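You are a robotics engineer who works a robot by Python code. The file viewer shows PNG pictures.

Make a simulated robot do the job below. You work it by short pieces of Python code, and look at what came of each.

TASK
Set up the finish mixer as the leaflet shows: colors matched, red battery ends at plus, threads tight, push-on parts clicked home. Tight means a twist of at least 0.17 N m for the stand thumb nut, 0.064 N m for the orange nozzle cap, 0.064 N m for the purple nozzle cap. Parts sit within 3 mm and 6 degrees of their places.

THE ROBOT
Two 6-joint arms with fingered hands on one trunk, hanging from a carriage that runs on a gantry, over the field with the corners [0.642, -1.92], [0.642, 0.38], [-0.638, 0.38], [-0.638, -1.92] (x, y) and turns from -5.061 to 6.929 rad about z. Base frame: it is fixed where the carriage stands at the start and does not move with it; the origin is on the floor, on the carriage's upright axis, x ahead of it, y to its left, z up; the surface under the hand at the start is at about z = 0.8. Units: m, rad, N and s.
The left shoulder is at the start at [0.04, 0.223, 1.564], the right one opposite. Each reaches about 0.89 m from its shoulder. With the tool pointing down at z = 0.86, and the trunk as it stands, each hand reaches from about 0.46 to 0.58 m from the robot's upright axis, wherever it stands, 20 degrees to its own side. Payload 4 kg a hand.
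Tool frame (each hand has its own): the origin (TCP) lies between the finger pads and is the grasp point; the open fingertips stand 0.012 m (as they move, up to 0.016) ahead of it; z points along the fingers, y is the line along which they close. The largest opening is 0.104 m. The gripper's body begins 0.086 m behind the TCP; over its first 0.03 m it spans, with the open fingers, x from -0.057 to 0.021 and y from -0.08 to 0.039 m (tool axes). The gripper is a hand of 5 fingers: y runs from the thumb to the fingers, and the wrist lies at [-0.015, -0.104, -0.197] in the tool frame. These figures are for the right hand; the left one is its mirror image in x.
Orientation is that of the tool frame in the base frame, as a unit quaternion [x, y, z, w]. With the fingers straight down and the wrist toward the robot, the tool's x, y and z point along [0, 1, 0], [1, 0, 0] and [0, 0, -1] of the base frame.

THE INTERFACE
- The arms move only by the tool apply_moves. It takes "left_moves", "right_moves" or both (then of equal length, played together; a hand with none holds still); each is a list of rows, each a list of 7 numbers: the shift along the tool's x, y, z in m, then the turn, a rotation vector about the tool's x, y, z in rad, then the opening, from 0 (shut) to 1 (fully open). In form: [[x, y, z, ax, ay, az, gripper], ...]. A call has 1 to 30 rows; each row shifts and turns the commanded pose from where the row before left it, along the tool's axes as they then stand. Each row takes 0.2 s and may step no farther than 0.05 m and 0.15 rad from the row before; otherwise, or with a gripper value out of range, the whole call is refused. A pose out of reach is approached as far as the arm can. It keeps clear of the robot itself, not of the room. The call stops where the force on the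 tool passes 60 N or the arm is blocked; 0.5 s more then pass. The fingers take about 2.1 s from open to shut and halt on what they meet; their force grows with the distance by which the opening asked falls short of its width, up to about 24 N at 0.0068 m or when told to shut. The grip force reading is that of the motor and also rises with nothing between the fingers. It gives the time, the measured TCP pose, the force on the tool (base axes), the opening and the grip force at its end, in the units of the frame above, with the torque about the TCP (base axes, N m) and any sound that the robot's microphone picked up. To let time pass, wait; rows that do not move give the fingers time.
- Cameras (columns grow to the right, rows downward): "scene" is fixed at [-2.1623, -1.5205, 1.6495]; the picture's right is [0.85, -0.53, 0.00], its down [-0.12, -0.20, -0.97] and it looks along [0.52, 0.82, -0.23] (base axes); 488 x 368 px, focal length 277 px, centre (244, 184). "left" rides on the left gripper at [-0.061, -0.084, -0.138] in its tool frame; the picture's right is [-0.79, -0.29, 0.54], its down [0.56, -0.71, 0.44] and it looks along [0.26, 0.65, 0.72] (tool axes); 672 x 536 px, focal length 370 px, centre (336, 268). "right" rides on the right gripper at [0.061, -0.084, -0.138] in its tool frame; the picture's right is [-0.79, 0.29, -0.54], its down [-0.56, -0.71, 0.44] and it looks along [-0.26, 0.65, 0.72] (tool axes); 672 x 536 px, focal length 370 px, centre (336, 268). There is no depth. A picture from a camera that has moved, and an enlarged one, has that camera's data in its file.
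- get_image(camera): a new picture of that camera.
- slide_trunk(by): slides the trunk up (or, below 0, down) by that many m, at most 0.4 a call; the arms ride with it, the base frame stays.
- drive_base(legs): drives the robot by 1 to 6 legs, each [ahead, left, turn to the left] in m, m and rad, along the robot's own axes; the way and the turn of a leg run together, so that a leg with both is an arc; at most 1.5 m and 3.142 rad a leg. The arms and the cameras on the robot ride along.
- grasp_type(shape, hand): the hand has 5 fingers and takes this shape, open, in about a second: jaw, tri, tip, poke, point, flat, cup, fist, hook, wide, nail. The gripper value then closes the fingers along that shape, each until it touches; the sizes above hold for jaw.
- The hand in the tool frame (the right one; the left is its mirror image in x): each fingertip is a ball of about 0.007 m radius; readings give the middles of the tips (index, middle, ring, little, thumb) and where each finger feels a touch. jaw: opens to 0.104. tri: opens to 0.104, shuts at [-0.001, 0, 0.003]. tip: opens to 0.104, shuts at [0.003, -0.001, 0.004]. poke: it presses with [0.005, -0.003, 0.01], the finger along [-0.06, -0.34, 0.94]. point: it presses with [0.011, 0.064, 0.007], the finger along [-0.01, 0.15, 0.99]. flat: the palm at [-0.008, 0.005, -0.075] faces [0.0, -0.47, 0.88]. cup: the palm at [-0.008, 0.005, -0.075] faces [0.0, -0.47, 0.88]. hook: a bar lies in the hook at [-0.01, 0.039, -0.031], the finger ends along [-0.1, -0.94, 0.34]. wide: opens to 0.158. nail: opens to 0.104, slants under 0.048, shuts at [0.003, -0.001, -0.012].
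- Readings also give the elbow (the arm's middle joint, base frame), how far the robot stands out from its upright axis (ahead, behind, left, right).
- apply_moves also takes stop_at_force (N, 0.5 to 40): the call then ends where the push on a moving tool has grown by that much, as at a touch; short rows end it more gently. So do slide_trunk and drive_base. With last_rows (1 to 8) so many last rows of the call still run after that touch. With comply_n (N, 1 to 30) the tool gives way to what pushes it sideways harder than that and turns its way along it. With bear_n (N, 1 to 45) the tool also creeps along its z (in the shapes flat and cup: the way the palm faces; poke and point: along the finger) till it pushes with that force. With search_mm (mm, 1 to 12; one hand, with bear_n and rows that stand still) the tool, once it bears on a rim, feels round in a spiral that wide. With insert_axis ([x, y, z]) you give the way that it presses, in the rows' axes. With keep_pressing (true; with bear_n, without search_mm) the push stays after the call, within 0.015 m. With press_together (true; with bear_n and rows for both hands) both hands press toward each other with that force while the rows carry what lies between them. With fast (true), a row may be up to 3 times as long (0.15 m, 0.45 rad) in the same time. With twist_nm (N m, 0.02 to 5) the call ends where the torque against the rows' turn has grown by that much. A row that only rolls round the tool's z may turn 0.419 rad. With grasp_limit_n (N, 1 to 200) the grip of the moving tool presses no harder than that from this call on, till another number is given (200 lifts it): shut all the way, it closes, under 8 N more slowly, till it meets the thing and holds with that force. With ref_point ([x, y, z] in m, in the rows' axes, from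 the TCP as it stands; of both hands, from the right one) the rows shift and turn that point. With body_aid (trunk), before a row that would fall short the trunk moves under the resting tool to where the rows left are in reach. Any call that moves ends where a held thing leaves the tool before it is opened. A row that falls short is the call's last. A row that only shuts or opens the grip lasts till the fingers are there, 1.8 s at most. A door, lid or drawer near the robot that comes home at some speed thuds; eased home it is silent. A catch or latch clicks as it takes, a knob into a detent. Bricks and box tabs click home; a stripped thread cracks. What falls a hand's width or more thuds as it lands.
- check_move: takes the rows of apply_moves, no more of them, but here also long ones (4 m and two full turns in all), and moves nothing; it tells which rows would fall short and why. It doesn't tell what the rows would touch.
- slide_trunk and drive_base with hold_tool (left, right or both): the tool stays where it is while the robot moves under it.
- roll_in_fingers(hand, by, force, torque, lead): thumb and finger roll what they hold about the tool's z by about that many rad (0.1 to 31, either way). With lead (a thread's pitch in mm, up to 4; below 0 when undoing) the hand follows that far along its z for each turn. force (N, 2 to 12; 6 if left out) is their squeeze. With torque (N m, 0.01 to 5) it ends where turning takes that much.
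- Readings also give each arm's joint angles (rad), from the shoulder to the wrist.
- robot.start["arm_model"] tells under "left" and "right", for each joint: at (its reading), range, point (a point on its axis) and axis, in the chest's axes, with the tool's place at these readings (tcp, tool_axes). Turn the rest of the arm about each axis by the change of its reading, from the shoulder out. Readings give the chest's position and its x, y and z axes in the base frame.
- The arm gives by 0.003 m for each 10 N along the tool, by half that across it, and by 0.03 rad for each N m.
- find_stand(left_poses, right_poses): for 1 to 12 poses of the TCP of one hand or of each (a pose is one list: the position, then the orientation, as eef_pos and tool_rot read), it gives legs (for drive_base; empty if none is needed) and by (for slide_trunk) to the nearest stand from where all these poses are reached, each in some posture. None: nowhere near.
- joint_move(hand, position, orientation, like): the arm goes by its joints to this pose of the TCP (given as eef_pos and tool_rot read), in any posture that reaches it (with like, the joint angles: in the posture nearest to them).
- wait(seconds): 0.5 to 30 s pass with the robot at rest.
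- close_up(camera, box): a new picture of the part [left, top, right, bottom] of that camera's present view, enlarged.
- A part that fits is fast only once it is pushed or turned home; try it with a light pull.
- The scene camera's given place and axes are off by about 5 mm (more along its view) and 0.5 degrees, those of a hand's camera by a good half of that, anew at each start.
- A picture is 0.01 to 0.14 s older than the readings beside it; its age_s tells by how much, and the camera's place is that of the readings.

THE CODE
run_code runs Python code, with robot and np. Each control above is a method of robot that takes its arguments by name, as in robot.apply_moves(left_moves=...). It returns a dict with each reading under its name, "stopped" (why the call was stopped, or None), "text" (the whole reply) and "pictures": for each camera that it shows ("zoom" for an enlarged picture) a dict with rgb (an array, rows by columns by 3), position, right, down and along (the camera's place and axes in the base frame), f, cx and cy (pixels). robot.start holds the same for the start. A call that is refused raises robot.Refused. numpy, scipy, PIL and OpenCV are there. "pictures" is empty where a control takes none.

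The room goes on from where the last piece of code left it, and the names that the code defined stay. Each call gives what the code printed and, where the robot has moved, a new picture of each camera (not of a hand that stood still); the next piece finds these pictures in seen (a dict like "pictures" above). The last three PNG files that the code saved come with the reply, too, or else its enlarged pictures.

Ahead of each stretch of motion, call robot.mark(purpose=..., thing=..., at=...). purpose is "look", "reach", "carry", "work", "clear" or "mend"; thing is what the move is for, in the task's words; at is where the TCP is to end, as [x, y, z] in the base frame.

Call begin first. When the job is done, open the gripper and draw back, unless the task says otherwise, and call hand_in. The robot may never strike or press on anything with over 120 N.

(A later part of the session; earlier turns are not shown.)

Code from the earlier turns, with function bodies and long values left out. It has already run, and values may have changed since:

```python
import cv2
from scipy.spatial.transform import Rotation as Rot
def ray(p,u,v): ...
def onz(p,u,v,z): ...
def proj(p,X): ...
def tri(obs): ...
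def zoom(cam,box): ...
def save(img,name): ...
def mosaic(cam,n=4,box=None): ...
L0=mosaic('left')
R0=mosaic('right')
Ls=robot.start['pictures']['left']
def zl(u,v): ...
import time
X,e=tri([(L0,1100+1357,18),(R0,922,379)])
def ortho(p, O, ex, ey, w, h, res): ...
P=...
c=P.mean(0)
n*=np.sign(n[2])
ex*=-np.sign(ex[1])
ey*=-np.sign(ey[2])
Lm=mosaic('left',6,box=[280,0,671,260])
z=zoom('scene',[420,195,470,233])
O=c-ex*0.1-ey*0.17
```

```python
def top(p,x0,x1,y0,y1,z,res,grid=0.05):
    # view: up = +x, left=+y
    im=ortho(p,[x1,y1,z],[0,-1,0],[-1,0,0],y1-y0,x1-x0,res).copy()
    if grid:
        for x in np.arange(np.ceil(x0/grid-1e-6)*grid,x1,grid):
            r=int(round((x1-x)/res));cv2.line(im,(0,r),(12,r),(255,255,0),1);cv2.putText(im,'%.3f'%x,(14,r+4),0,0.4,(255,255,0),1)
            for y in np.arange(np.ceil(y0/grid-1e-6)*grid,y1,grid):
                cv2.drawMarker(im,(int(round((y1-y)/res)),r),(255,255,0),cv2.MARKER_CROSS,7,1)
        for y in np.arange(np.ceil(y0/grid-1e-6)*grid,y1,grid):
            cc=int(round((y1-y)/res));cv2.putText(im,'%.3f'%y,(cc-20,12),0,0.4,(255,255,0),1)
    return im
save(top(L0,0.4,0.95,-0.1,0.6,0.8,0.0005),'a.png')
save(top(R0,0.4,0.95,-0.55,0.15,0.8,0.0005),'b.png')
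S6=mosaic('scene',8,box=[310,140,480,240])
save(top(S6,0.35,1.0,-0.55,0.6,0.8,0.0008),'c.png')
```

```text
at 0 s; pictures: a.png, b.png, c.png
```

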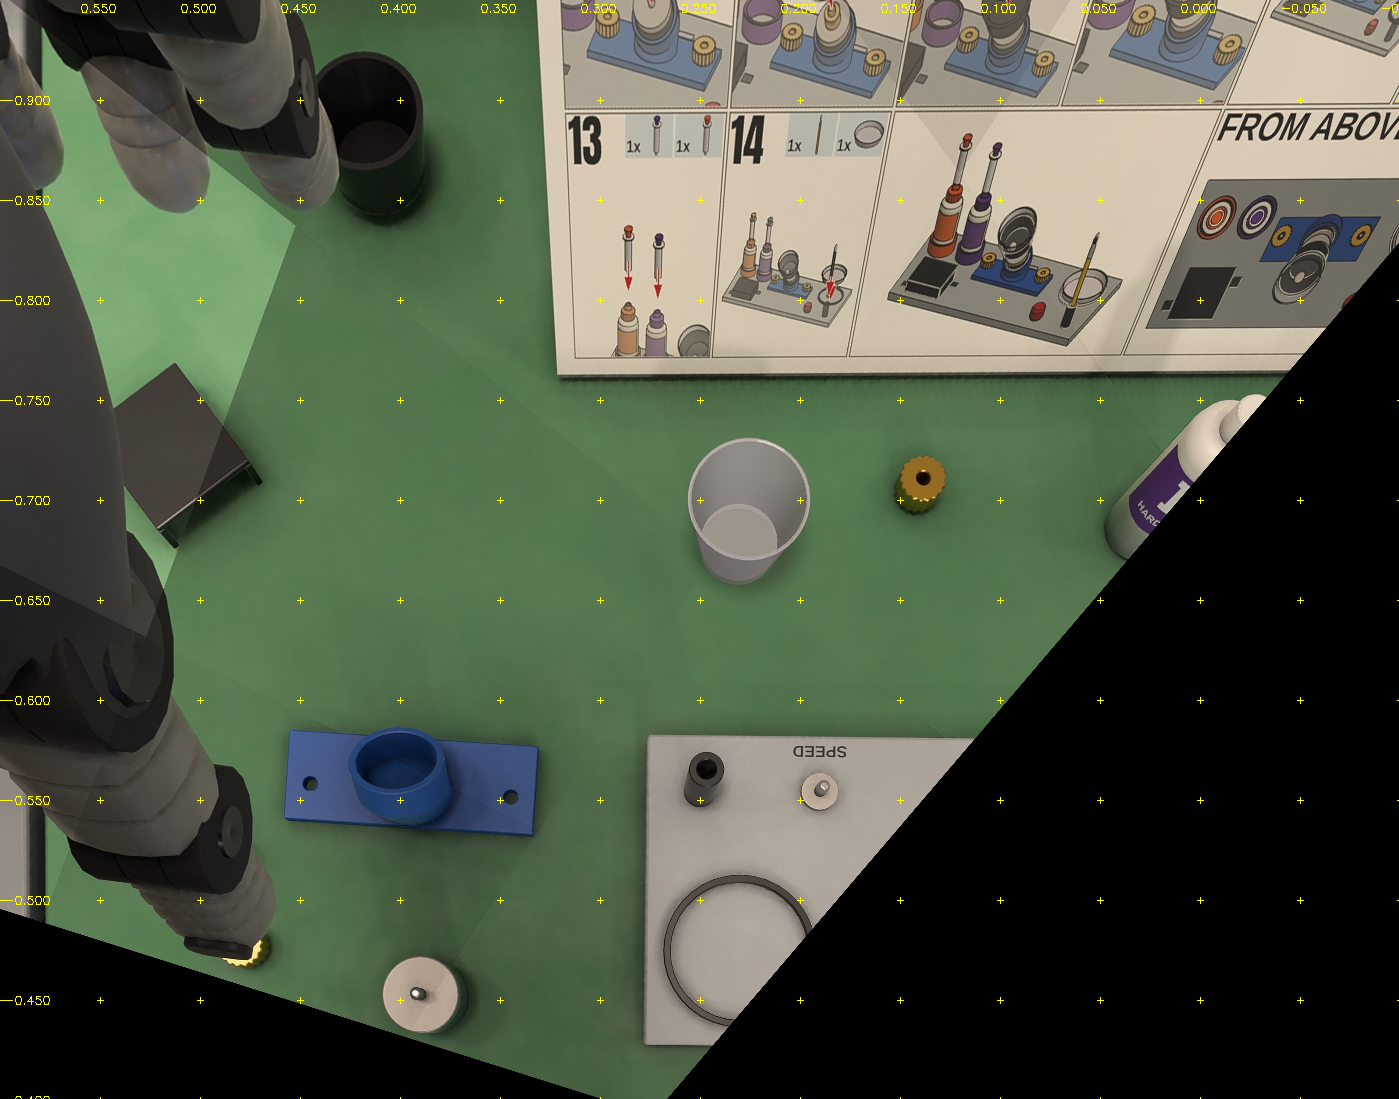

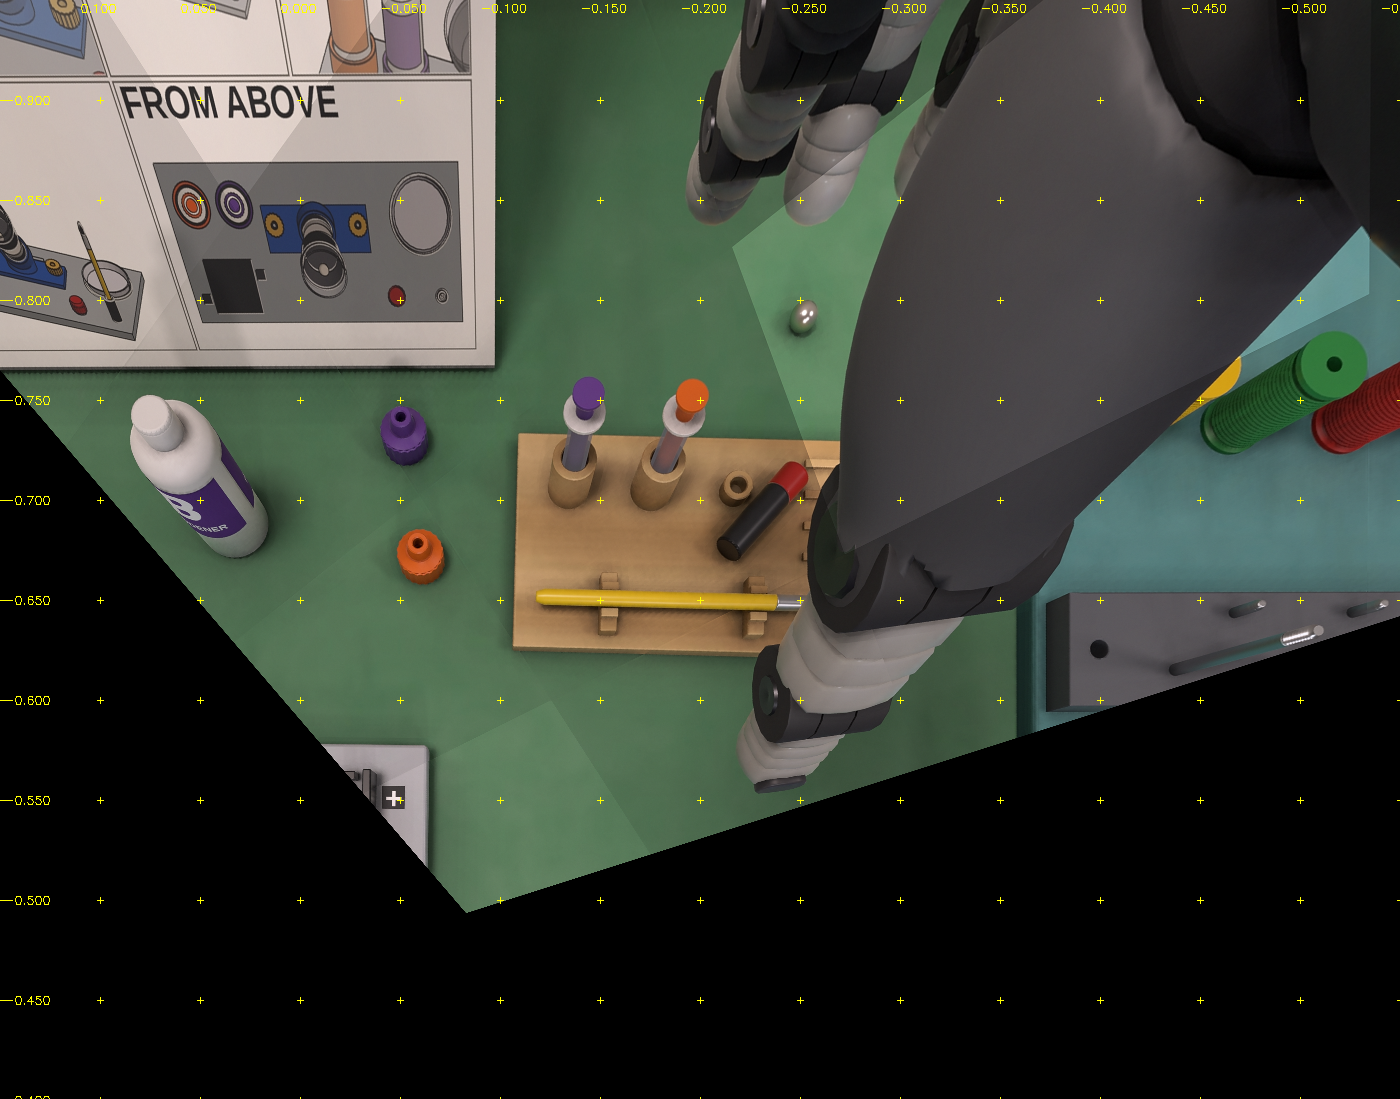

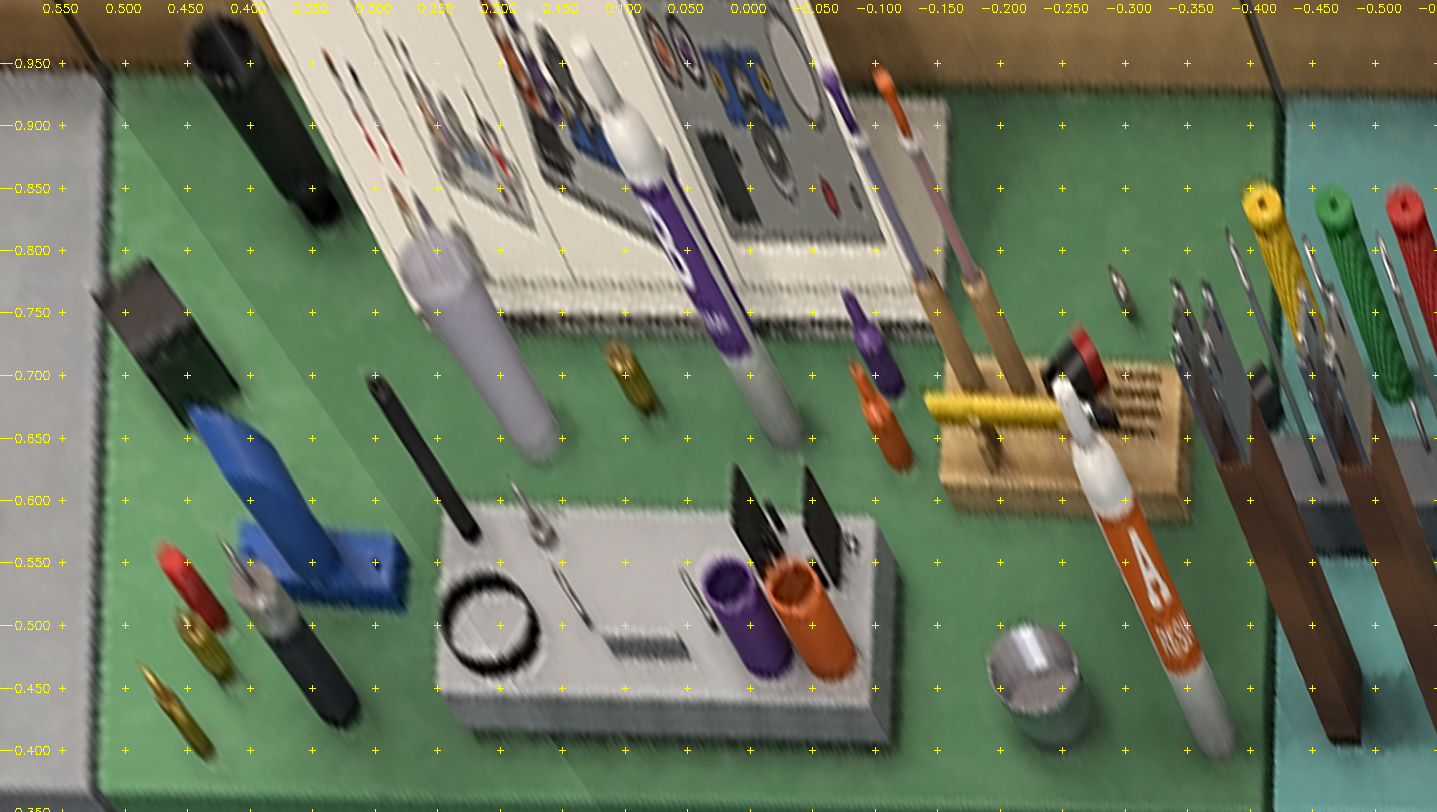

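```python
from scipy.optimize import least_squares
AM=robot.start['arm_model']
def rotm(ax,a): return Rot.from_rotvec(np.asarray(ax,float)*a).as_matrix()
def Rz(a): return rotm([0,0,1],a)
def _rod(k,a):
    K=np.array([[0,-k[2],k[1]],[k[2],0,-k[0]],[-k[1],k[0],0]]);return np.eye(3)+np.sin(a)*K+(1-np.cos(a))*K@K
ARM={}
for h in ('left','right'):
    m=AM[h];ax=np.array(m['axis'],float);nn=np.linalg.norm(ax,axis=1);nn[nn==0]=1
    ARM[h]=dict(at=np.array(m['at']),rng=np.array(m['range']),pt=np.array(m['point']),ax=ax/nn[:,None],tcp=np.array(m['tcp']),R=np.array(m['tool_axes']).T)
JI=[0,1,3,4,5,6]
def fk(h,q,full=False):
    A=ARM[h];R=np.eye(3);t=np.zeros(3);pts=[];axs=[]
    for i in JI:
        pts.append(R@A['pt'][i]+t);axs.append(R@A['ax'][i])
        Ri=_rod(A['ax'][i],q[i]-A['at'][i]);ti=A['pt'][i]-Ri@A['pt'][i]
        t=R@ti+t;R=R@Ri
    if full: return R@A['tcp']+t,R@A['R'],np.array(pts),np.array(axs)
    return R@A['tcp']+t,R@A['R']
def ik(h,p,R,q0,it=60):
    q=np.array(q0,float);A=ARM[h]
    for k in range(it):
        pp,RR,pts,axs=fk(h,q,True)
        e=np.r_[p-pp,0.3*Rot.from_matrix(R@RR.T).as_rotvec()]
        if np.linalg.norm(e)<1e-5: break
        J=np.vstack([np.cross(axs,pp-pts).T,0.3*axs.T])
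        dq=J.T@np.linalg.solve(J@J.T+1e-5*np.eye(6),e)
        dq*=min(1,0.3/np.abs(dq).max())
        q[JI]+=dq;q=np.clip(q,A['rng'][:,0],A['rng'][:,1])
    mar=np.minimum(q-A['rng'][:,0],A['rng'][:,1]-q)[JI].min()
    pp,RR,pts,axs=fk(h,q,True);J=np.vstack([np.cross(axs,pp-pts).T,0.3*axs.T])
    return q,np.linalg.norm(e),mar,np.linalg.svd(J)[1][-1]
RD=np.array([[0,1,0],[1,0,0],[0,0,-1]],float).T
def down(yaw=0,tx=0,ty=0):
    # yaw about base z (deg); then tilts about tool x, y (deg)
    return Rz(np.radians(yaw))@RD@Rot.from_rotvec(np.radians([tx,ty,0])).as_matrix()
def ikw(h,p,R,base,cz,q0=None):
    Rb=Rz(base[2]);pc=Rb.T@(np.asarray(p,float)-np.array([base[0],base[1],cz]))
    return ik(h,pc,Rb.T@R,ARM[h]['at'] if q0 is None else q0)
for cz in (1.565,1.45,1.35,1.28):
  print('chest z',cz)
  for (x,y) in [(0.4,0.0),(0.5,0.0),(0.6,0.0),(0.7,0),(0.4,-0.22),(0.5,-0.22),(0.6,-0.22),(0.7,-0.22),(0.4,-0.4),(0.5,-0.4),(0.6,-0.4),(0.7,-0.4)]:
    ok=[]
    for sgn in (1,-1):
        q=ikw('right',[x,y,0.82],down(0),(0,0,0),cz)[0];last=None
        for yaw in range(0,181,10):
            q,e,mar,sv=ikw('right',[x,y,0.82],down(sgn*yaw),(0,0,0),cz,q)
            if e>1e-3 or mar<0.03: break
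            last=sgn*yaw
        ok.append(last)
    q,e,mar,sv=ikw('right',[x,y,0.82],down(0),(0,0,0),cz)
    print((x,y),ok,q.round(2),round(e,4),round(sv,3))
```

```text
chest z 1.565
(0.4, 0.0) [20, -20] [ 0.12 -0.31  0.    0.45 -1.92 -0.29  1.78] 0.0 0.028
(0.5, 0.0) [None, None] [ 0.53 -0.22  0.    0.03 -2.45 -0.25  2.45] 0.0562 0.001
(0.6, 0.0) [None, None] [ 0.56 -0.14  0.    0.11 -2.33 -0.08  2.35] 0.096 0.003
(0.7, 0) [None, None] [ 1.05 -0.1   0.    0.1  -2.86  0.11  3.  ] 0.3691 0.004
(0.4, -0.22) [80, -80] [-0.03 -0.09  0.    0.95 -0.26 -0.28  0.19] 0.0 0.036
(0.5, -0.22) [None, None] [ 0.38 -0.06  0.    0.28 -0.71 -0.04  0.69] 0.0141 0.002
(0.6, -0.22) [None, None] [ 0.71 -0.08  0.    0.03  0.02 -0.02 -0.01] 0.0644 0.003
(0.7, -0.22) [None, None] [ 0.59 -0.06  0.    0.43 -0.02 -0.36  0.01] 0.1237 0.032
(0.4, -0.4) [30, -90] [ 0.05  0.25  0.    0.9   0.63 -0.35 -0.46] 0.0 0.045
(0.5, -0.4) [None, None] [ 0.5   0.21  0.    0.32  0.81 -0.23 -0.75] 0.0213 0.003
(0.6, -0.4) [None, None] [ 0.46  0.16  0.    0.49  0.06 -0.29 -0.  ] 0.0833 0.039
(0.7, -0.4) [None, None] [ 0.58  0.14  0.    0.44  0.07 -0.38 -0.03] 0.1433 0.032
chest z 1.45
(0.4, 0.0) [None, None] [-0.18 -0.4   0.    1.27 -0.89 -0.52  0.35] 0.1327 0.055
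(0.5, 0.0) [None, None] [ 0.16 -0.4   0.    0.89 -0.91 -0.54  0.59] 0.0621 0.055
(0.6, 0.0) [None, None] [ 0.8  -0.32  0.    0.03 -1.6  -0.29  1.66] 0.0231 0.003
(0.7, 0) [None, None] [ 1.05 -0.26  0.    0.03 -1.96 -0.23  2.06] 0.4134 0.002
(0.4, -0.22) [170, -160] [-0.21 -0.14  0.    1.57 -0.14 -0.72 -0.  ] 0.0 0.106
(0.5, -0.22) [100, -110] [ 0.08 -0.11  0.    1.27 -0.14 -0.71  0.05] 0.0 0.099
(0.6, -0.22) [40, -50] [ 0.44 -0.09  0.    0.76 -0.16 -0.56  0.12] 0.0 0.069
(0.7, -0.22) [None, None] [ 0.69 -0.07  0.    0.44 -0.07 -0.49  0.06] 0.0478 0.034
(0.4, -0.4) [120, -170] [-0.2   0.33  0.    1.5   0.36 -0.67 -0.04] 0.0 0.1
(0.5, -0.4) [60, -110] [ 0.13  0.27  0.    1.19  0.37 -0.69 -0.16] 0.0 0.094
(0.6, -0.4) [10, -40] [ 0.6   0.22  0.    0.52  0.45 -0.51 -0.39] 0.0 0.032
(0.7, -0.4) [None, None] [ 0.68  0.17  0.    0.49  0.19 -0.54 -0.15] 0.0692 0.035
chest z 1.35
(0.4, 0.0) [None, None] [-0.26 -0.4   0.    1.75 -0.79 -0.78 -0.21] 0.2812 0.087
(0.5, 0.0) [None, None] [ 0.06 -0.4   0.    1.39 -0.76 -0.84  0.15] 0.1728 0.093
(0.6, 0.0) [None, None] [ 0.42 -0.4   0.    0.9  -0.71 -0.79  0.43] 0.0725 0.079
(0.7, 0) [None, None] [ 0.81 -0.39  0.    0.33 -0.61 -0.61  0.59] 0.0258 0.028
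(0.4, -0.22) [110, -40] [-0.24 -0.19  0.    1.93 -0.14 -1.04 -0.08] 0.0 0.125
(0.5, -0.22) [170, -160] [ 0.05 -0.14  0.    1.64 -0.14 -1.04 -0.01] 0.0 0.131
(0.6, -0.22) [80, -90] [ 0.35 -0.11  0.    1.25 -0.13 -0.95  0.04] 0.0 0.122
(0.7, -0.22) [20, -30] [ 0.78 -0.08  0.    0.52 -0.13 -0.65  0.11] 0.0 0.044
(0.4, -0.4) [110, -130] [-0.29  0.48  0.    1.86  0.35 -0.9   0.17] 0.0 0.12
(0.5, -0.4) [100, -160] [ 0.05  0.35  0.    1.58  0.35 -0.98  0.  ] 0.0 0.128
(0.6, -0.4) [50, -90] [ 0.4   0.26  0.    1.15  0.32 -0.92 -0.13] 0.0 0.107
(0.7, -0.4) [None, None] [ 1.01  0.2   0.    0.11  0.36 -0.51 -0.38] 0.0168 0.016
chest z 1.28
(0.4, 0.0) [None, None] [-0.21 -0.4   0.    1.96 -1.34 -0.71 -0.6 ] 0.5494 0.075
(0.5, 0.0) [None, None] [ 0.07 -0.4   0.    1.63 -0.81 -1.03 -0.05] 0.2502 0.11
(0.6, 0.0) [None, None] [ 0.4  -0.4   0.    1.17 -0.68 -1.    0.25] 0.1259 0.105
(0.7, 0) [None, None] [ 0.88 -0.4   0.    0.37 -0.62 -0.74  0.6 ] 0.0129 0.034
(0.4, -0.22) [90, -10] [-0.2  -0.24  0.    2.13 -0.17 -1.27 -0.13] 0.0 0.108
(0.5, -0.22) [100, -120] [ 0.08 -0.17  0.    1.83 -0.15 -1.26 -0.05] 0.0 0.13
(0.6, -0.22) [100, -110] [ 0.36 -0.12  0.    1.46 -0.13 -1.17  0.02] 0.0 0.14
(0.7, -0.22) [40, -60] [ 0.7  -0.09  0.    0.9  -0.11 -0.95  0.07] 0.0 0.09
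(0.4, -0.4) [110, -110] [-0.34  0.63  0.    2.06  0.4  -1.02  0.33] 0.0 0.088
(0.5, -0.4) [100, -120] [ 0.04  0.43  0.    1.78  0.39 -1.16  0.09] 0.0 0.124
(0.6, -0.4) [70, -110] [ 0.38  0.3   0.    1.38  0.33 -1.13 -0.06] 0.0 0.13
(0.7, -0.4) [10, -50] [ 0.81  0.22  0.    0.7   0.28 -0.89 -0.22] 0.0 0.055
at 0 s; pictures: none, as the robot has not moved
```

```python
QG={'right':np.array([0.2,-0.1,0,1.4,-0.1,-1.0,0.0]),'left':np.array([0.2,-0.1,0,1.4,0.1,-1.0,0.0])}
def score(poses,base,cz):
    out=[]
    for h,p,R in poses:
        q,e,mar,sv=ikw(h,p,R,base,cz,QG[h])
        out.append(-e if e>1e-3 else min(mar/2,sv))
    return out
def best_stand(poses,xs,ys,czs,hs=(0,),n=6):
    res=[]
    for cz in czs:
      for hd in hs:
        for x in xs:
            for y in ys:
                s=[]
                for ps in poses:
                    v=score([ps],(x,y,np.radians(hd)),cz)[0];s.append(v)
                    if v<0: break
                res.append((round(min(s),3),round(x,3),round(y,3),cz,hd,np.round(s,3)))
    res.sort(key=lambda r:-r[0])
    for r in res[:n]: print(r)
    return res
poses=[('right',[0.688,-0.228,0.82],down(47)),('right',[0.551,-0.008,0.82],down(0)),('right',[0.527,-0.008,0.90],down(0)),('right',[0.67,-0.35,0.81],down(0)),('right',[0.67,-0.35,0.81],down(25))]
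t0=time.time()
res=best_stand(poses,np.arange(0.05,0.25,0.04),np.arange(0.0,0.25,0.04),[1.46,1.40,1.34],n=10);print(time.time()-t0)
z=zoom('right',[270,320,382,409]);save(cv2.resize(z['rgb'],None,fx=1.6,fy=1.6,interpolation=cv2.INTER_CUBIC),'a.png')
```

```text
(np.float64(0.06), np.float64(0.21), np.float64(0.24), 1.34, 0, array([0.088, 0.116, 0.063, 0.076, 0.06 ]))
(np.float64(0.039), np.float64(0.13), np.float64(0.2), 1.34, 0, array([0.07 , 0.085, 0.039, 0.076, 0.041]))
(np.float64(0.039), np.float64(0.17), np.float64(0.24), 1.34, 0, array([0.074, 0.122, 0.089, 0.072, 0.039]))
(np.float64(0.035), np.float64(0.21), np.float64(0.2), 1.4, 0, array([0.084, 0.088, 0.035, 0.072, 0.055]))
(np.float64(0.022), np.float64(0.17), np.float64(0.2), 1.4, 0, array([0.065, 0.097, 0.052, 0.065, 0.022]))
(np.float64(0.014), np.float64(0.17), np.float64(0.2), 1.34, 0, array([0.09 , 0.072, 0.014, 0.086, 0.066]))
(np.float64(0.01), np.float64(0.21), np.float64(0.24), 1.4, 0, array([0.068, 0.125, 0.104, 0.059, 0.01 ]))
(np.float64(-0.003), np.float64(0.05), np.float64(0.0), 1.4, 0, array([-0.003]))
(np.float64(-0.004), np.float64(0.21), np.float64(0.24), 1.46, 0, array([-0.004]))
(np.float64(-0.005), np.float64(0.13), np.float64(0.12), 1.46, 0, array([-0.005]))
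7.245025634765625
at 0 s; pictures: a.png
```

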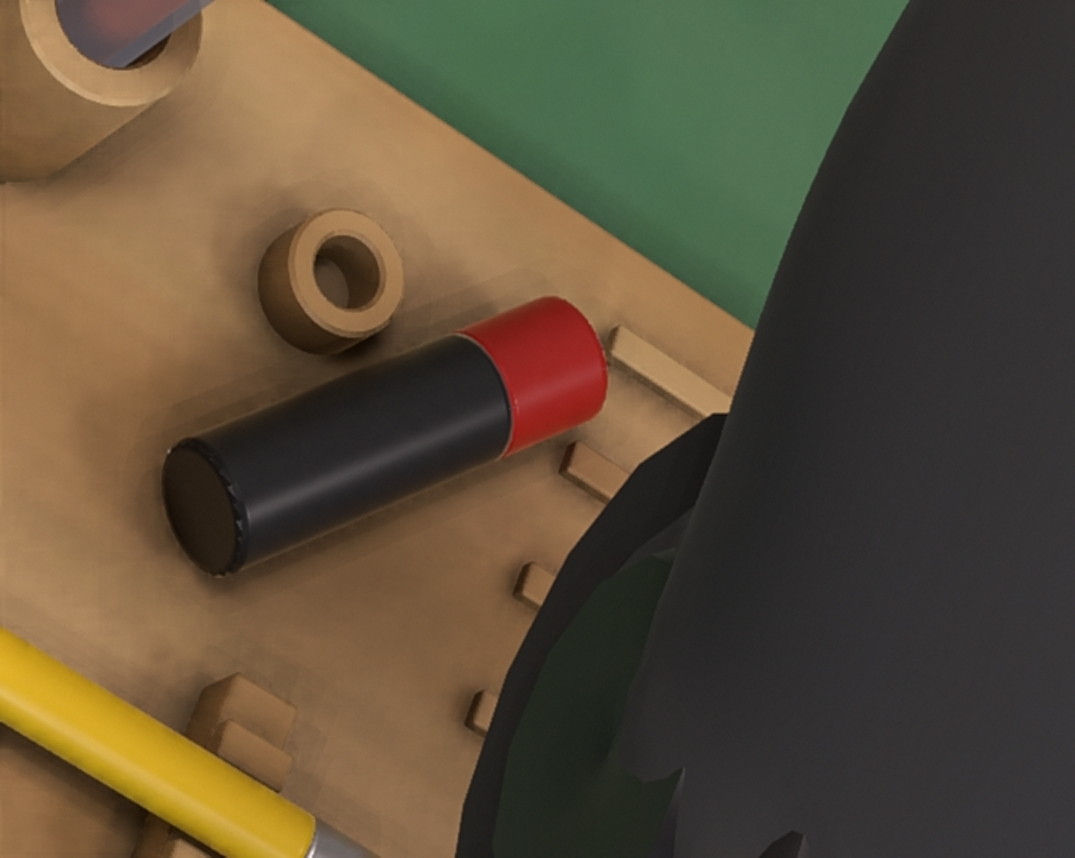

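```python
print('sample',onz(Ls,160,425,0.81))
poses=[('right',[0.688,-0.228,0.82],down(47)),('right',[0.551,-0.008,0.82],down(0)),('right',[0.527,-0.008,0.90],down(0)),('right',[0.67,-0.35,0.81],down(-20)),('right',[0.67,-0.35,0.81],down(20))]
res=best_stand(poses,np.arange(0.10,0.3,0.03),np.arange(0.05,0.32,0.03),[1.39,1.36],hs=(-20,-10,0,10),n=14)
```

```text
sample [0.7613 0.8852 0.81  ]
(np.float64(0.066), np.float64(0.22), np.float64(0.23), 1.36, 0, array([0.089, 0.121, 0.083, 0.089, 0.066]))
(np.float64(0.065), np.float64(0.28), np.float64(0.23), 1.39, 0, array([0.092, 0.124, 0.08 , 0.078, 0.065]))
(np.float64(0.064), np.float64(0.13), np.float64(0.17), 1.36, 10, array([0.083, 0.123, 0.08 , 0.091, 0.064]))
(np.float64(0.062), np.float64(0.25), np.float64(0.23), 1.39, 0, array([0.088, 0.124, 0.094, 0.081, 0.062]))
(np.float64(0.061), np.float64(0.16), np.float64(0.17), 1.39, 10, array([0.083, 0.117, 0.071, 0.085, 0.061]))
(np.float64(0.06), np.float64(0.16), np.float64(0.2), 1.36, 10, array([0.082, 0.123, 0.092, 0.081, 0.06 ]))
(np.float64(0.06), np.float64(0.19), np.float64(0.2), 1.36, 10, array([0.085, 0.12 , 0.082, 0.078, 0.06 ]))
(np.float64(0.059), np.float64(0.28), np.float64(0.26), 1.36, -10, array([0.092, 0.117, 0.059, 0.095, 0.065]))
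(np.float64(0.057), np.float64(0.19), np.float64(0.2), 1.39, 10, array([0.081, 0.12 , 0.1  , 0.074, 0.057]))
(np.float64(0.056), np.float64(0.28), np.float64(0.26), 1.39, 0, array([0.084, 0.125, 0.083, 0.069, 0.056]))
(np.float64(0.056), np.float64(0.22), np.float64(0.2), 1.39, 10, array([0.082, 0.118, 0.096, 0.071, 0.056]))
(np.float64(0.056), np.float64(0.19), np.float64(0.23), 1.36, 0, array([0.08 , 0.124, 0.093, 0.088, 0.056]))
(np.float64(0.056), np.float64(0.19), np.float64(0.23), 1.36, 10, array([0.078, 0.121, 0.078, 0.069, 0.056]))
(np.float64(0.055), np.float64(0.25), np.float64(0.23), 1.36, 0, array([0.094, 0.119, 0.055, 0.087, 0.07 ]))
at 0 s; pictures: none, as the robot has not moved
```

```python
print(ikw('right',[0.605,-0.156,1.0],down(0),(0.21,0.22,0),1.565,QG['right']))
print(ikw('right',[0.605,-0.156,1.0],down(0),(0.21,0.22,0),1.375,QG['right']))
ST=dict(robot.start)
def upd(r,pr=True):
    global ST
    for k,v in r.items():
        if k not in('pictures','text'): ST[k]=v
    if pr: print(r['text'])
    return r
def pose(h):
    return np.array(ST[h+'_eef_pos'],float),Rot.from_quat(ST[h+'_tool_rot']).as_matrix()
def base(): return np.array(ST['robot x, y, heading'],float)
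robot.mark(purpose='reach',thing='first battery',at=[0.605,-0.156,1.0])
r=upd(robot.drive_base(legs=[[0.21,0.22,0]],hold_tool='right'),False);print(r['stopped'],base(),pose('right')[0])
r=upd(robot.slide_trunk(by=-0.19,hold_tool='right'),False);print(r['stopped'])
r=upd(robot.grasp_type(shape='tip',hand='right'))
```

```text
(array([-0.2791,  0.3502,  0.    ,  1.7846,  0.2788, -0.8496,  0.0971]), np.float64(9.85594503248057e-06), np.float64(0.7286356749414109), np.float64(0.12318544343910907))
(array([-0.3517,  0.8145,  0.    ,  2.3118,  0.4385, -1.1934,  0.5565]), np.float64(1.6213937893171264e-08), np.float64(0.20148212197079562), np.float64(0.043954606817397386))
None [0.22   0.2206 0.002 ] [ 0.6091 -0.157   1.0007]
None
t: 11.0
left_eef_pos: [0.7271, 0.571, 0.9271]
left_tool_rot: [0.707, 0.707, 0.001, 0.0]
left_ft_force: [0.3, 0.2, -0.3]
left_wrist_torque: [0.02, 0.03, -0.01]
left_finger_gap: 0.1037
left_grip_force: 0.1
left_shape: jaw
left_fingertips: [[-0.0115, 0.0583, 0.003], [0.0101, 0.0595, 0.0036], [0.0309, 0.0594, 0.0003], [0.0539, 0.0556, -0.018], [0.0004, -0.0592, 0.0016]]
left_joint angles: [0.105, 0.272, 0.0, 1.808, 0.244, -1.26, 0.066]
left_elbow: [0.3162, 0.5374, 1.0486]
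right_eef_pos: [0.6091, -0.1568, 1.0006]
right_tool_rot: [0.706, 0.708, 0.001, 0.0]
right_ft_force: [0.5, -0.4, -0.2]
right_wrist_torque: [0.04, 0.02, -0.02]
right_finger_gap: 0.0991
right_grip_force: 0.0
right_shape: tip
right_fingertips: [[0.0114, 0.0569, 0.0031], [-0.0098, -0.0032, -0.0458], [-0.0264, -0.0071, -0.0511], [-0.0414, -0.0095, -0.0562], [0.0004, -0.0591, 0.002]]
right_joint angles: [-0.354, 0.822, 0.0, 2.316, 0.44, -1.192, 0.564]
right_elbow: [0.2048, -0.2561, 1.1423]
trunk travel left (down, up): [-0.547, 0.253]
robot x, y, heading: [0.2201, 0.2206, 0.002]
stands out: [0.59, 0.094, 0.414, 0.556]
chest position: [0.2136, 0.2189, 1.3749]
chest axes: [[1.0, 0.0007, 0.0], [-0.0007, 1.0, 0.0], [0.0, 0.0, 1.0]]
at 11 s; pictures: scene, right, left
```

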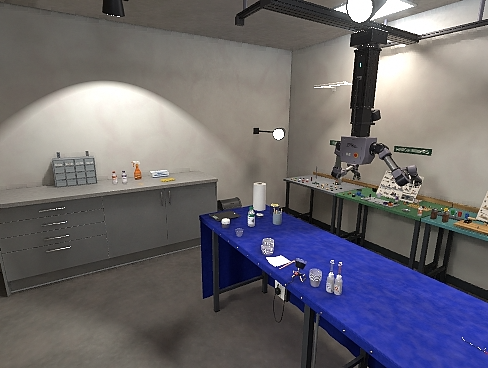

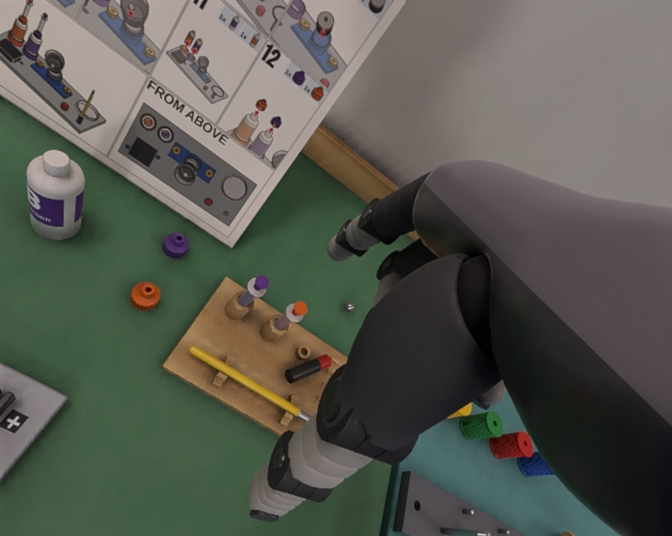

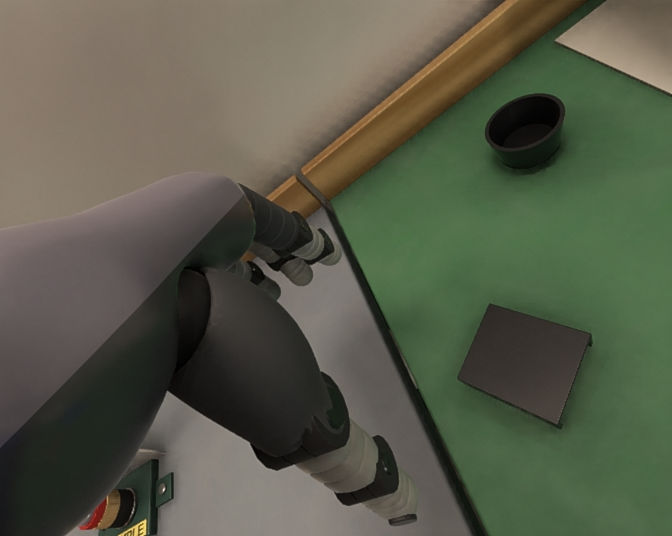

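```python
from scipy.spatial.transform import Slerp
import pickle
GRIP={'left':1.0,'right':1.0}
def basep():
    c=np.array(ST['chest position']);a=np.array(ST['chest axes'])[0]
    return (c[0],c[1],np.arctan2(a[1],a[0])),c[2]
def dense(h,wps,rad=0.03,start=None):
    p0,R0_=pose(h) if start is None else start
    Ps=[p0];Rs_=[R0_];Gs=[GRIP[h]]
    for w in wps:
        Ps.append(np.array(w[0],float) if w[0] is not None else Ps[-1])
        Rs_.append(w[1] if len(w)>1 and w[1] is not None else Rs_[-1])
        Gs.append(w[2] if len(w)>2 and w[2] is not None else Gs[-1])
    n=len(Ps)-1
    sl=Slerp(np.arange(n+1),Rot.from_matrix(np.array(Rs_)))
    Ps=np.array(Ps);L=np.linalg.norm(np.diff(Ps,axis=0),axis=1)
    ts=np.linspace(0,n,200*n+1)
    Pd=np.stack([np.interp(ts,np.arange(n+1),Ps[:,k]) for k in range(3)],1)
    for i in range(1,n):
        if L[i-1]<1e-4 or L[i]<1e-4: continue
        a=min(0.5,rad/L[i-1]);b=min(0.5,rad/L[i])
        A=Ps[i]+(Ps[i-1]-Ps[i])*a;B=Ps[i]+(Ps[i+1]-Ps[i])*b
        m=(ts>=i-a)&(ts<=i+b);tt=ts[m];s=np.where(tt<i,0.5*(tt-(i-a))/a,0.5+0.5*(tt-i)/b)[:,None]
        Pd[m]=(1-s)**2*A+2*s*(1-s)*Ps[i]+s**2*B
    return Pd,sl(ts),np.interp(ts,np.arange(n+1),Gs)
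def plan(h,wps,step=0.042,astep=0.135,rad=0.03,N=None,ease=True,gstep=0.1):
    Pd,Rd,Gd=dense(h,wps,rad)
    c=np.maximum.reduce([np.linalg.norm(np.diff(Pd,axis=0),axis=1)/step,(Rd[:-1].inv()*Rd[1:]).magnitude()/astep,np.abs(np.diff(Gd))/gstep])+1e-9
    s=np.r_[0,np.cumsum(c)]
    def wts(n):
        w=np.ones(n)
        if ease and n>=3: w[0]=0.55;w[-1]=0.4
        if ease and n>=5: w[-2]=0.8
        return w
    n=max(1,int(np.ceil(s[-1]-1e-6)))
    while wts(n).sum()<s[-1]-1e-6: n+=1
    if N is not None: n=max(n,N)
    w=wts(n);sk=np.r_[0,np.cumsum(w)]/w.sum()*s[-1]
    idx=np.interp(sk,s,np.arange(len(s)))
    Pk=np.stack([np.interp(idx,np.arange(len(s)),Pd[:,k]) for k in range(3)],1)
    Rk=Slerp(np.arange(len(s)),Rd)(np.clip(idx,0,len(s)-1));Gk=np.interp(idx,np.arange(len(s)),Gd)
    rows=[]
    for i in range(n):
        rows.append([*map(float,Rk[i].inv().apply(Pk[i+1]-Pk[i])),*map(float,(Rk[i].inv()*Rk[i+1]).as_rotvec()),float(np.clip(Gk[i+1],0,1))])
    return rows,Pk,Rk.as_matrix()
def ikcheck(h,Pk,Rk):
    b,cz=basep();q=np.array(ST[h+'_joint angles']);out=[]
    for p,R in zip(Pk,Rk):
        q,e,mar,sv=ikw(h,p,R,b,cz,q);out.append((e,mar,sv))
    out=np.array(out);return out[:,0].max(),out[:,1].min(),out[:,2].min(),q
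def ypr(R):
    E=R@RD.T;rv=Rot.from_matrix(E).as_euler('ZYX',degrees=True);return rv
def brief(h,r=None):
    p,R=pose(h)
    print(h,'t',ST['t'],'pos',p,'ypr',ypr(R).round(1),'F',ST[h+'_ft_force'],'T',ST[h+'_wrist_torque'],'gap',ST[h+'_finger_gap'],'gf',ST[h+'_grip_force'])
    if r is not None:
        if r['stopped']: print('  STOPPED:',r['stopped'])
        known=('t:','left_eef','left_tool','left_ft','left_wrist','left_finger_gap','left_grip_force','left_shape','left_fingertips','left_joint','left_elbow','right_eef','right_tool','right_ft','right_wrist','right_finger_gap','right_grip_force','right_shape','right_fingertips','right_joint','right_elbow','trunk travel','robot x','stands out','chest ')
        for l in r['text'].split('\n'):
            if not l.startswith(known): print('  |',l)
def rows_do(h,rows,**kw):
    r=upd(robot.apply_moves(**{h+'_moves':rows},**kw),False)
    GRIP[h]=rows[-1][6];brief(h,r);return r
def go(h,wps,step=0.042,astep=0.135,rad=0.03,dry=False,ease=True,force=False,gstep=0.1,**kw):
    rows,Pk,Rk=plan(h,wps,step,astep,rad,ease=ease,gstep=gstep)
    e,mar,sv,q=ikcheck(h,Pk,Rk)
    if dry or e>2e-3 or mar<0.02: print('rows',len(rows),'ik err %.4f margin %.2f sv %.3f'%(e,mar,sv),q.round(2))
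    if dry: return rows
    if (e>2e-3) and not force: raise RuntimeError('out of reach')
    for k in range(0,len(rows),30):
        r=rows_do(h,rows[k:k+30],**kw)
        if r['stopped']: break
    return r
V={}
def snap(name,h,n=4,box=None):
    p=mosaic(h,n,box);p['h']=h;p['n']=n
    if h!='scene':
        p['tp'],p['tR']=pose(h);p['tips']=np.array(ST[h+'_fingertips'])
    V[name]=p;return p
L0.update(h='left',n=4,tp=np.array(robot.start['left_eef_pos']),tR=Rot.from_quat(robot.start['left_tool_rot']).as_matrix());V['L0']=L0
R0.update(h='right',n=4,tp=np.array(robot.start['right_eef_pos']),tR=Rot.from_quat(robot.start['right_tool_rot']).as_matrix());V['R0']=R0
snap('L1','left');snap('R1','right')
robot.mark(purpose='reach',thing='first battery',at=[0.67,-0.325,0.89])
go('right',[([0.67,-0.325,0.89],down(8),0.4)])
print(ST['right_fingertips'])
snap('R2','right')
save(top(V['R2'],0.58,0.84,-0.42,-0.1,0.807,0.00025,0.02),'a.png')
z=zoom('scene',[400,160,460,205]);save(cv2.resize(z['rgb'],None,fx=2,fy=2,interpolation=cv2.INTER_CUBIC),'b.png')
```

```text
right t 13.2 pos [ 0.6698 -0.3244  0.8908] ypr [ 8.   0.1 -0.1] F [0.3, 0.3, 1.5] T [0.03, 0.02, 0.03] gap 0.044 gf 0.1
  | right joints allow a turn about the tool's z of: [3.142, -1.222]
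[[0.0082, 0.0268, 0.0039], [-0.0103, -0.0039, -0.0468], [-0.0267, -0.0069, -0.0549], [-0.0421, -0.0109, -0.0605], [0.0, -0.0311, 0.0037]]
at 13 s; pictures: scene, right, a.png, b.png
```

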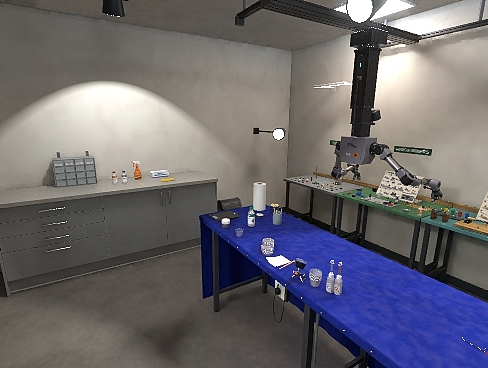

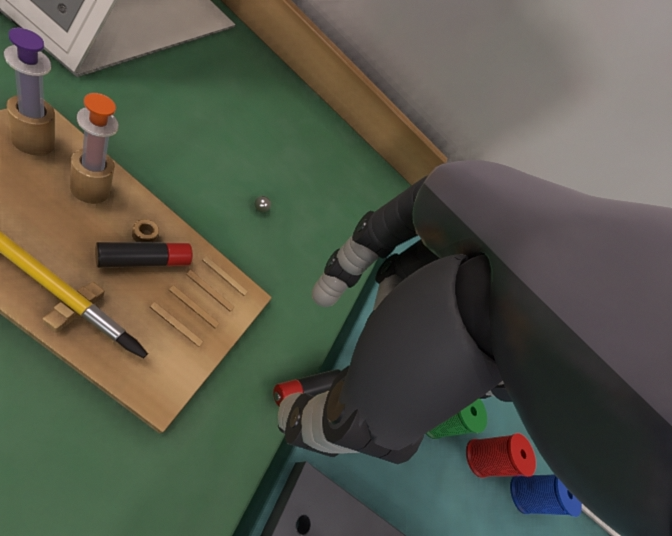

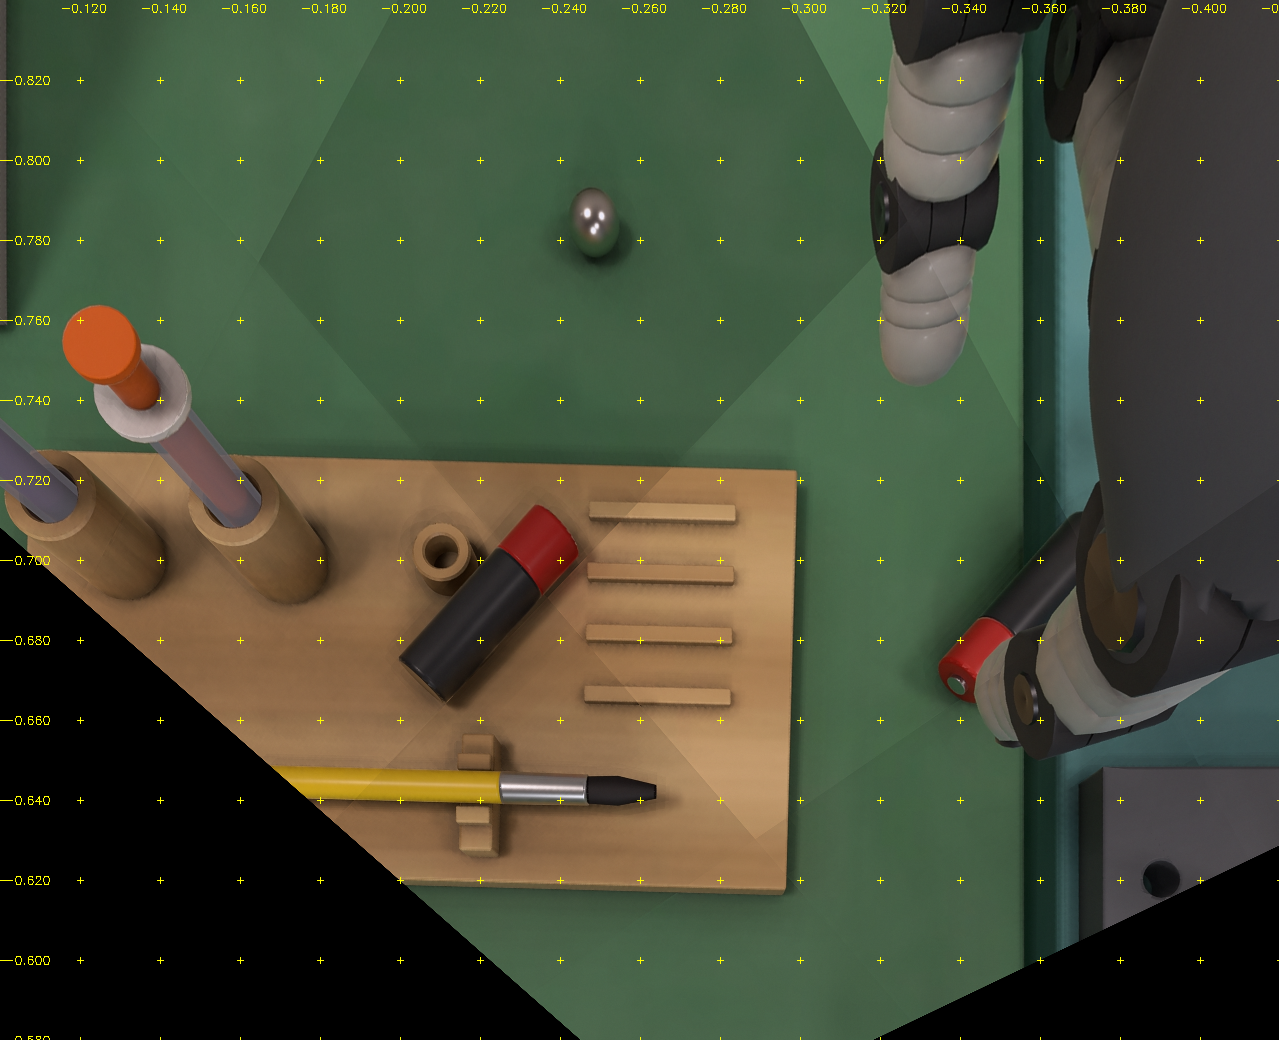

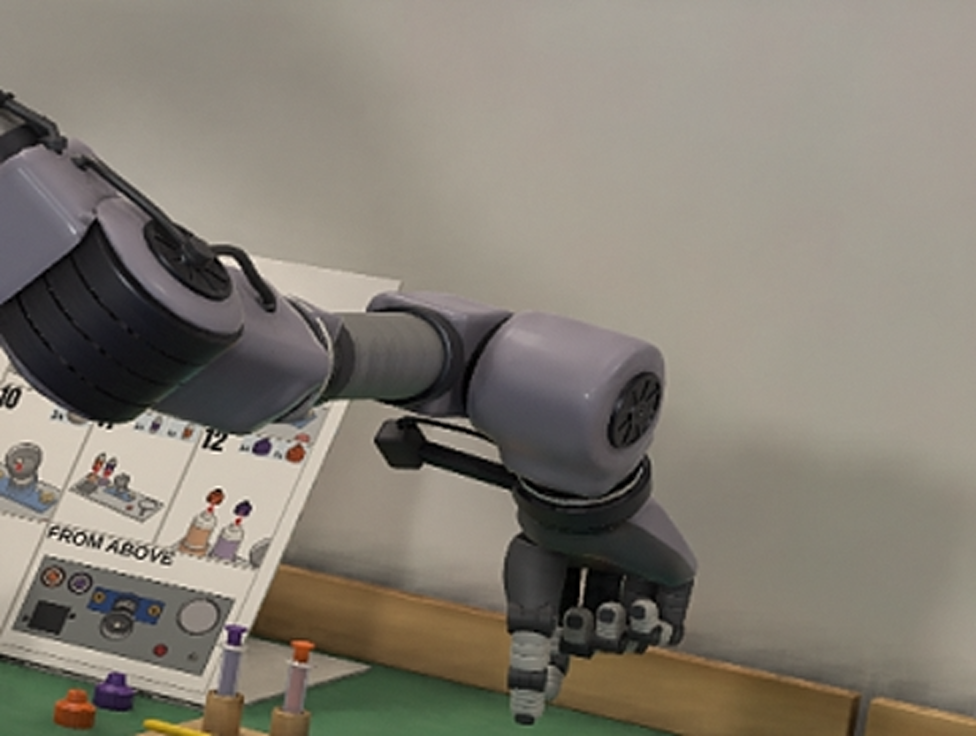

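```python
CAL={'left':np.zeros(6),'right':np.zeros(6)}
def cor(p,cal=None,dp=None):
    if p.get('h') in (None,'scene'): return p
    c=CAL[p['h']] if cal is None else cal
    q=dict(p);T=p['tR'];D=T@Rot.from_rotvec(c[3:]).as_matrix()@T.T
    pos=p['position']+T@c[:3]
    if dp is None: dp=p.get('dp')
    if dp is not None:
        E=Rot.from_rotvec(dp[3:]).as_matrix();D=E@D;pos=p['tp']+dp[:3]+E@(pos-p['tp'])
    q['position']=pos
    for k in('right','down','along'): q[k]=D@p[k]
    return q
def crop(p,X,half=200,scale=2,marks=(),circ=()):
    c=proj(p,X) if len(X)==3 else np.array(X,float)
    x0,y0=int(c[0])-half,int(c[1])-half
    M=np.array([[scale,0,-x0*scale+(scale-1)/2],[0,scale,-y0*scale+(scale-1)/2]],float)
    im=cv2.warpAffine(p['rgb'],M,(int(2*half*scale),int(2*half*scale)),flags=cv2.INTER_CUBIC)
    for m in marks:
        q=(proj(p,m)-[x0,y0])*scale;cv2.drawMarker(im,(int(q[0]),int(q[1])),(0,255,255),cv2.MARKER_CROSS,10,1)
    for m,r in circ:
        q=(proj(p,m)-[x0,y0])*scale;d=(np.asarray(m)-p['position'])@p['along']
        cv2.circle(im,(int(q[0]*16),int(q[1]*16)),int(16*scale*p['f']*r/d),(0,255,255),1,cv2.LINE_AA,4)
    cv2.putText(im,'%d,%d x%g'%(x0,y0,scale),(4,14),0,0.5,(255,255,0),1)
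    return im
ims=[]
for nm in ('R0','R2','L0'):
    p=V[nm]
    if 'tips' not in p: p['tips']=np.array(robot.start[p['h']+'_fingertips'])
    col=[]
    for i in (0,4):
        X=p['tp']+p['tR']@p['tips'][i]
        col.append(crop(p,X,125,2,[X],[(X,0.007)]))
    ims.append(np.vstack(col))
save(np.hstack(ims),'a.png')
```

```text
at 13 s; pictures: a.png
```

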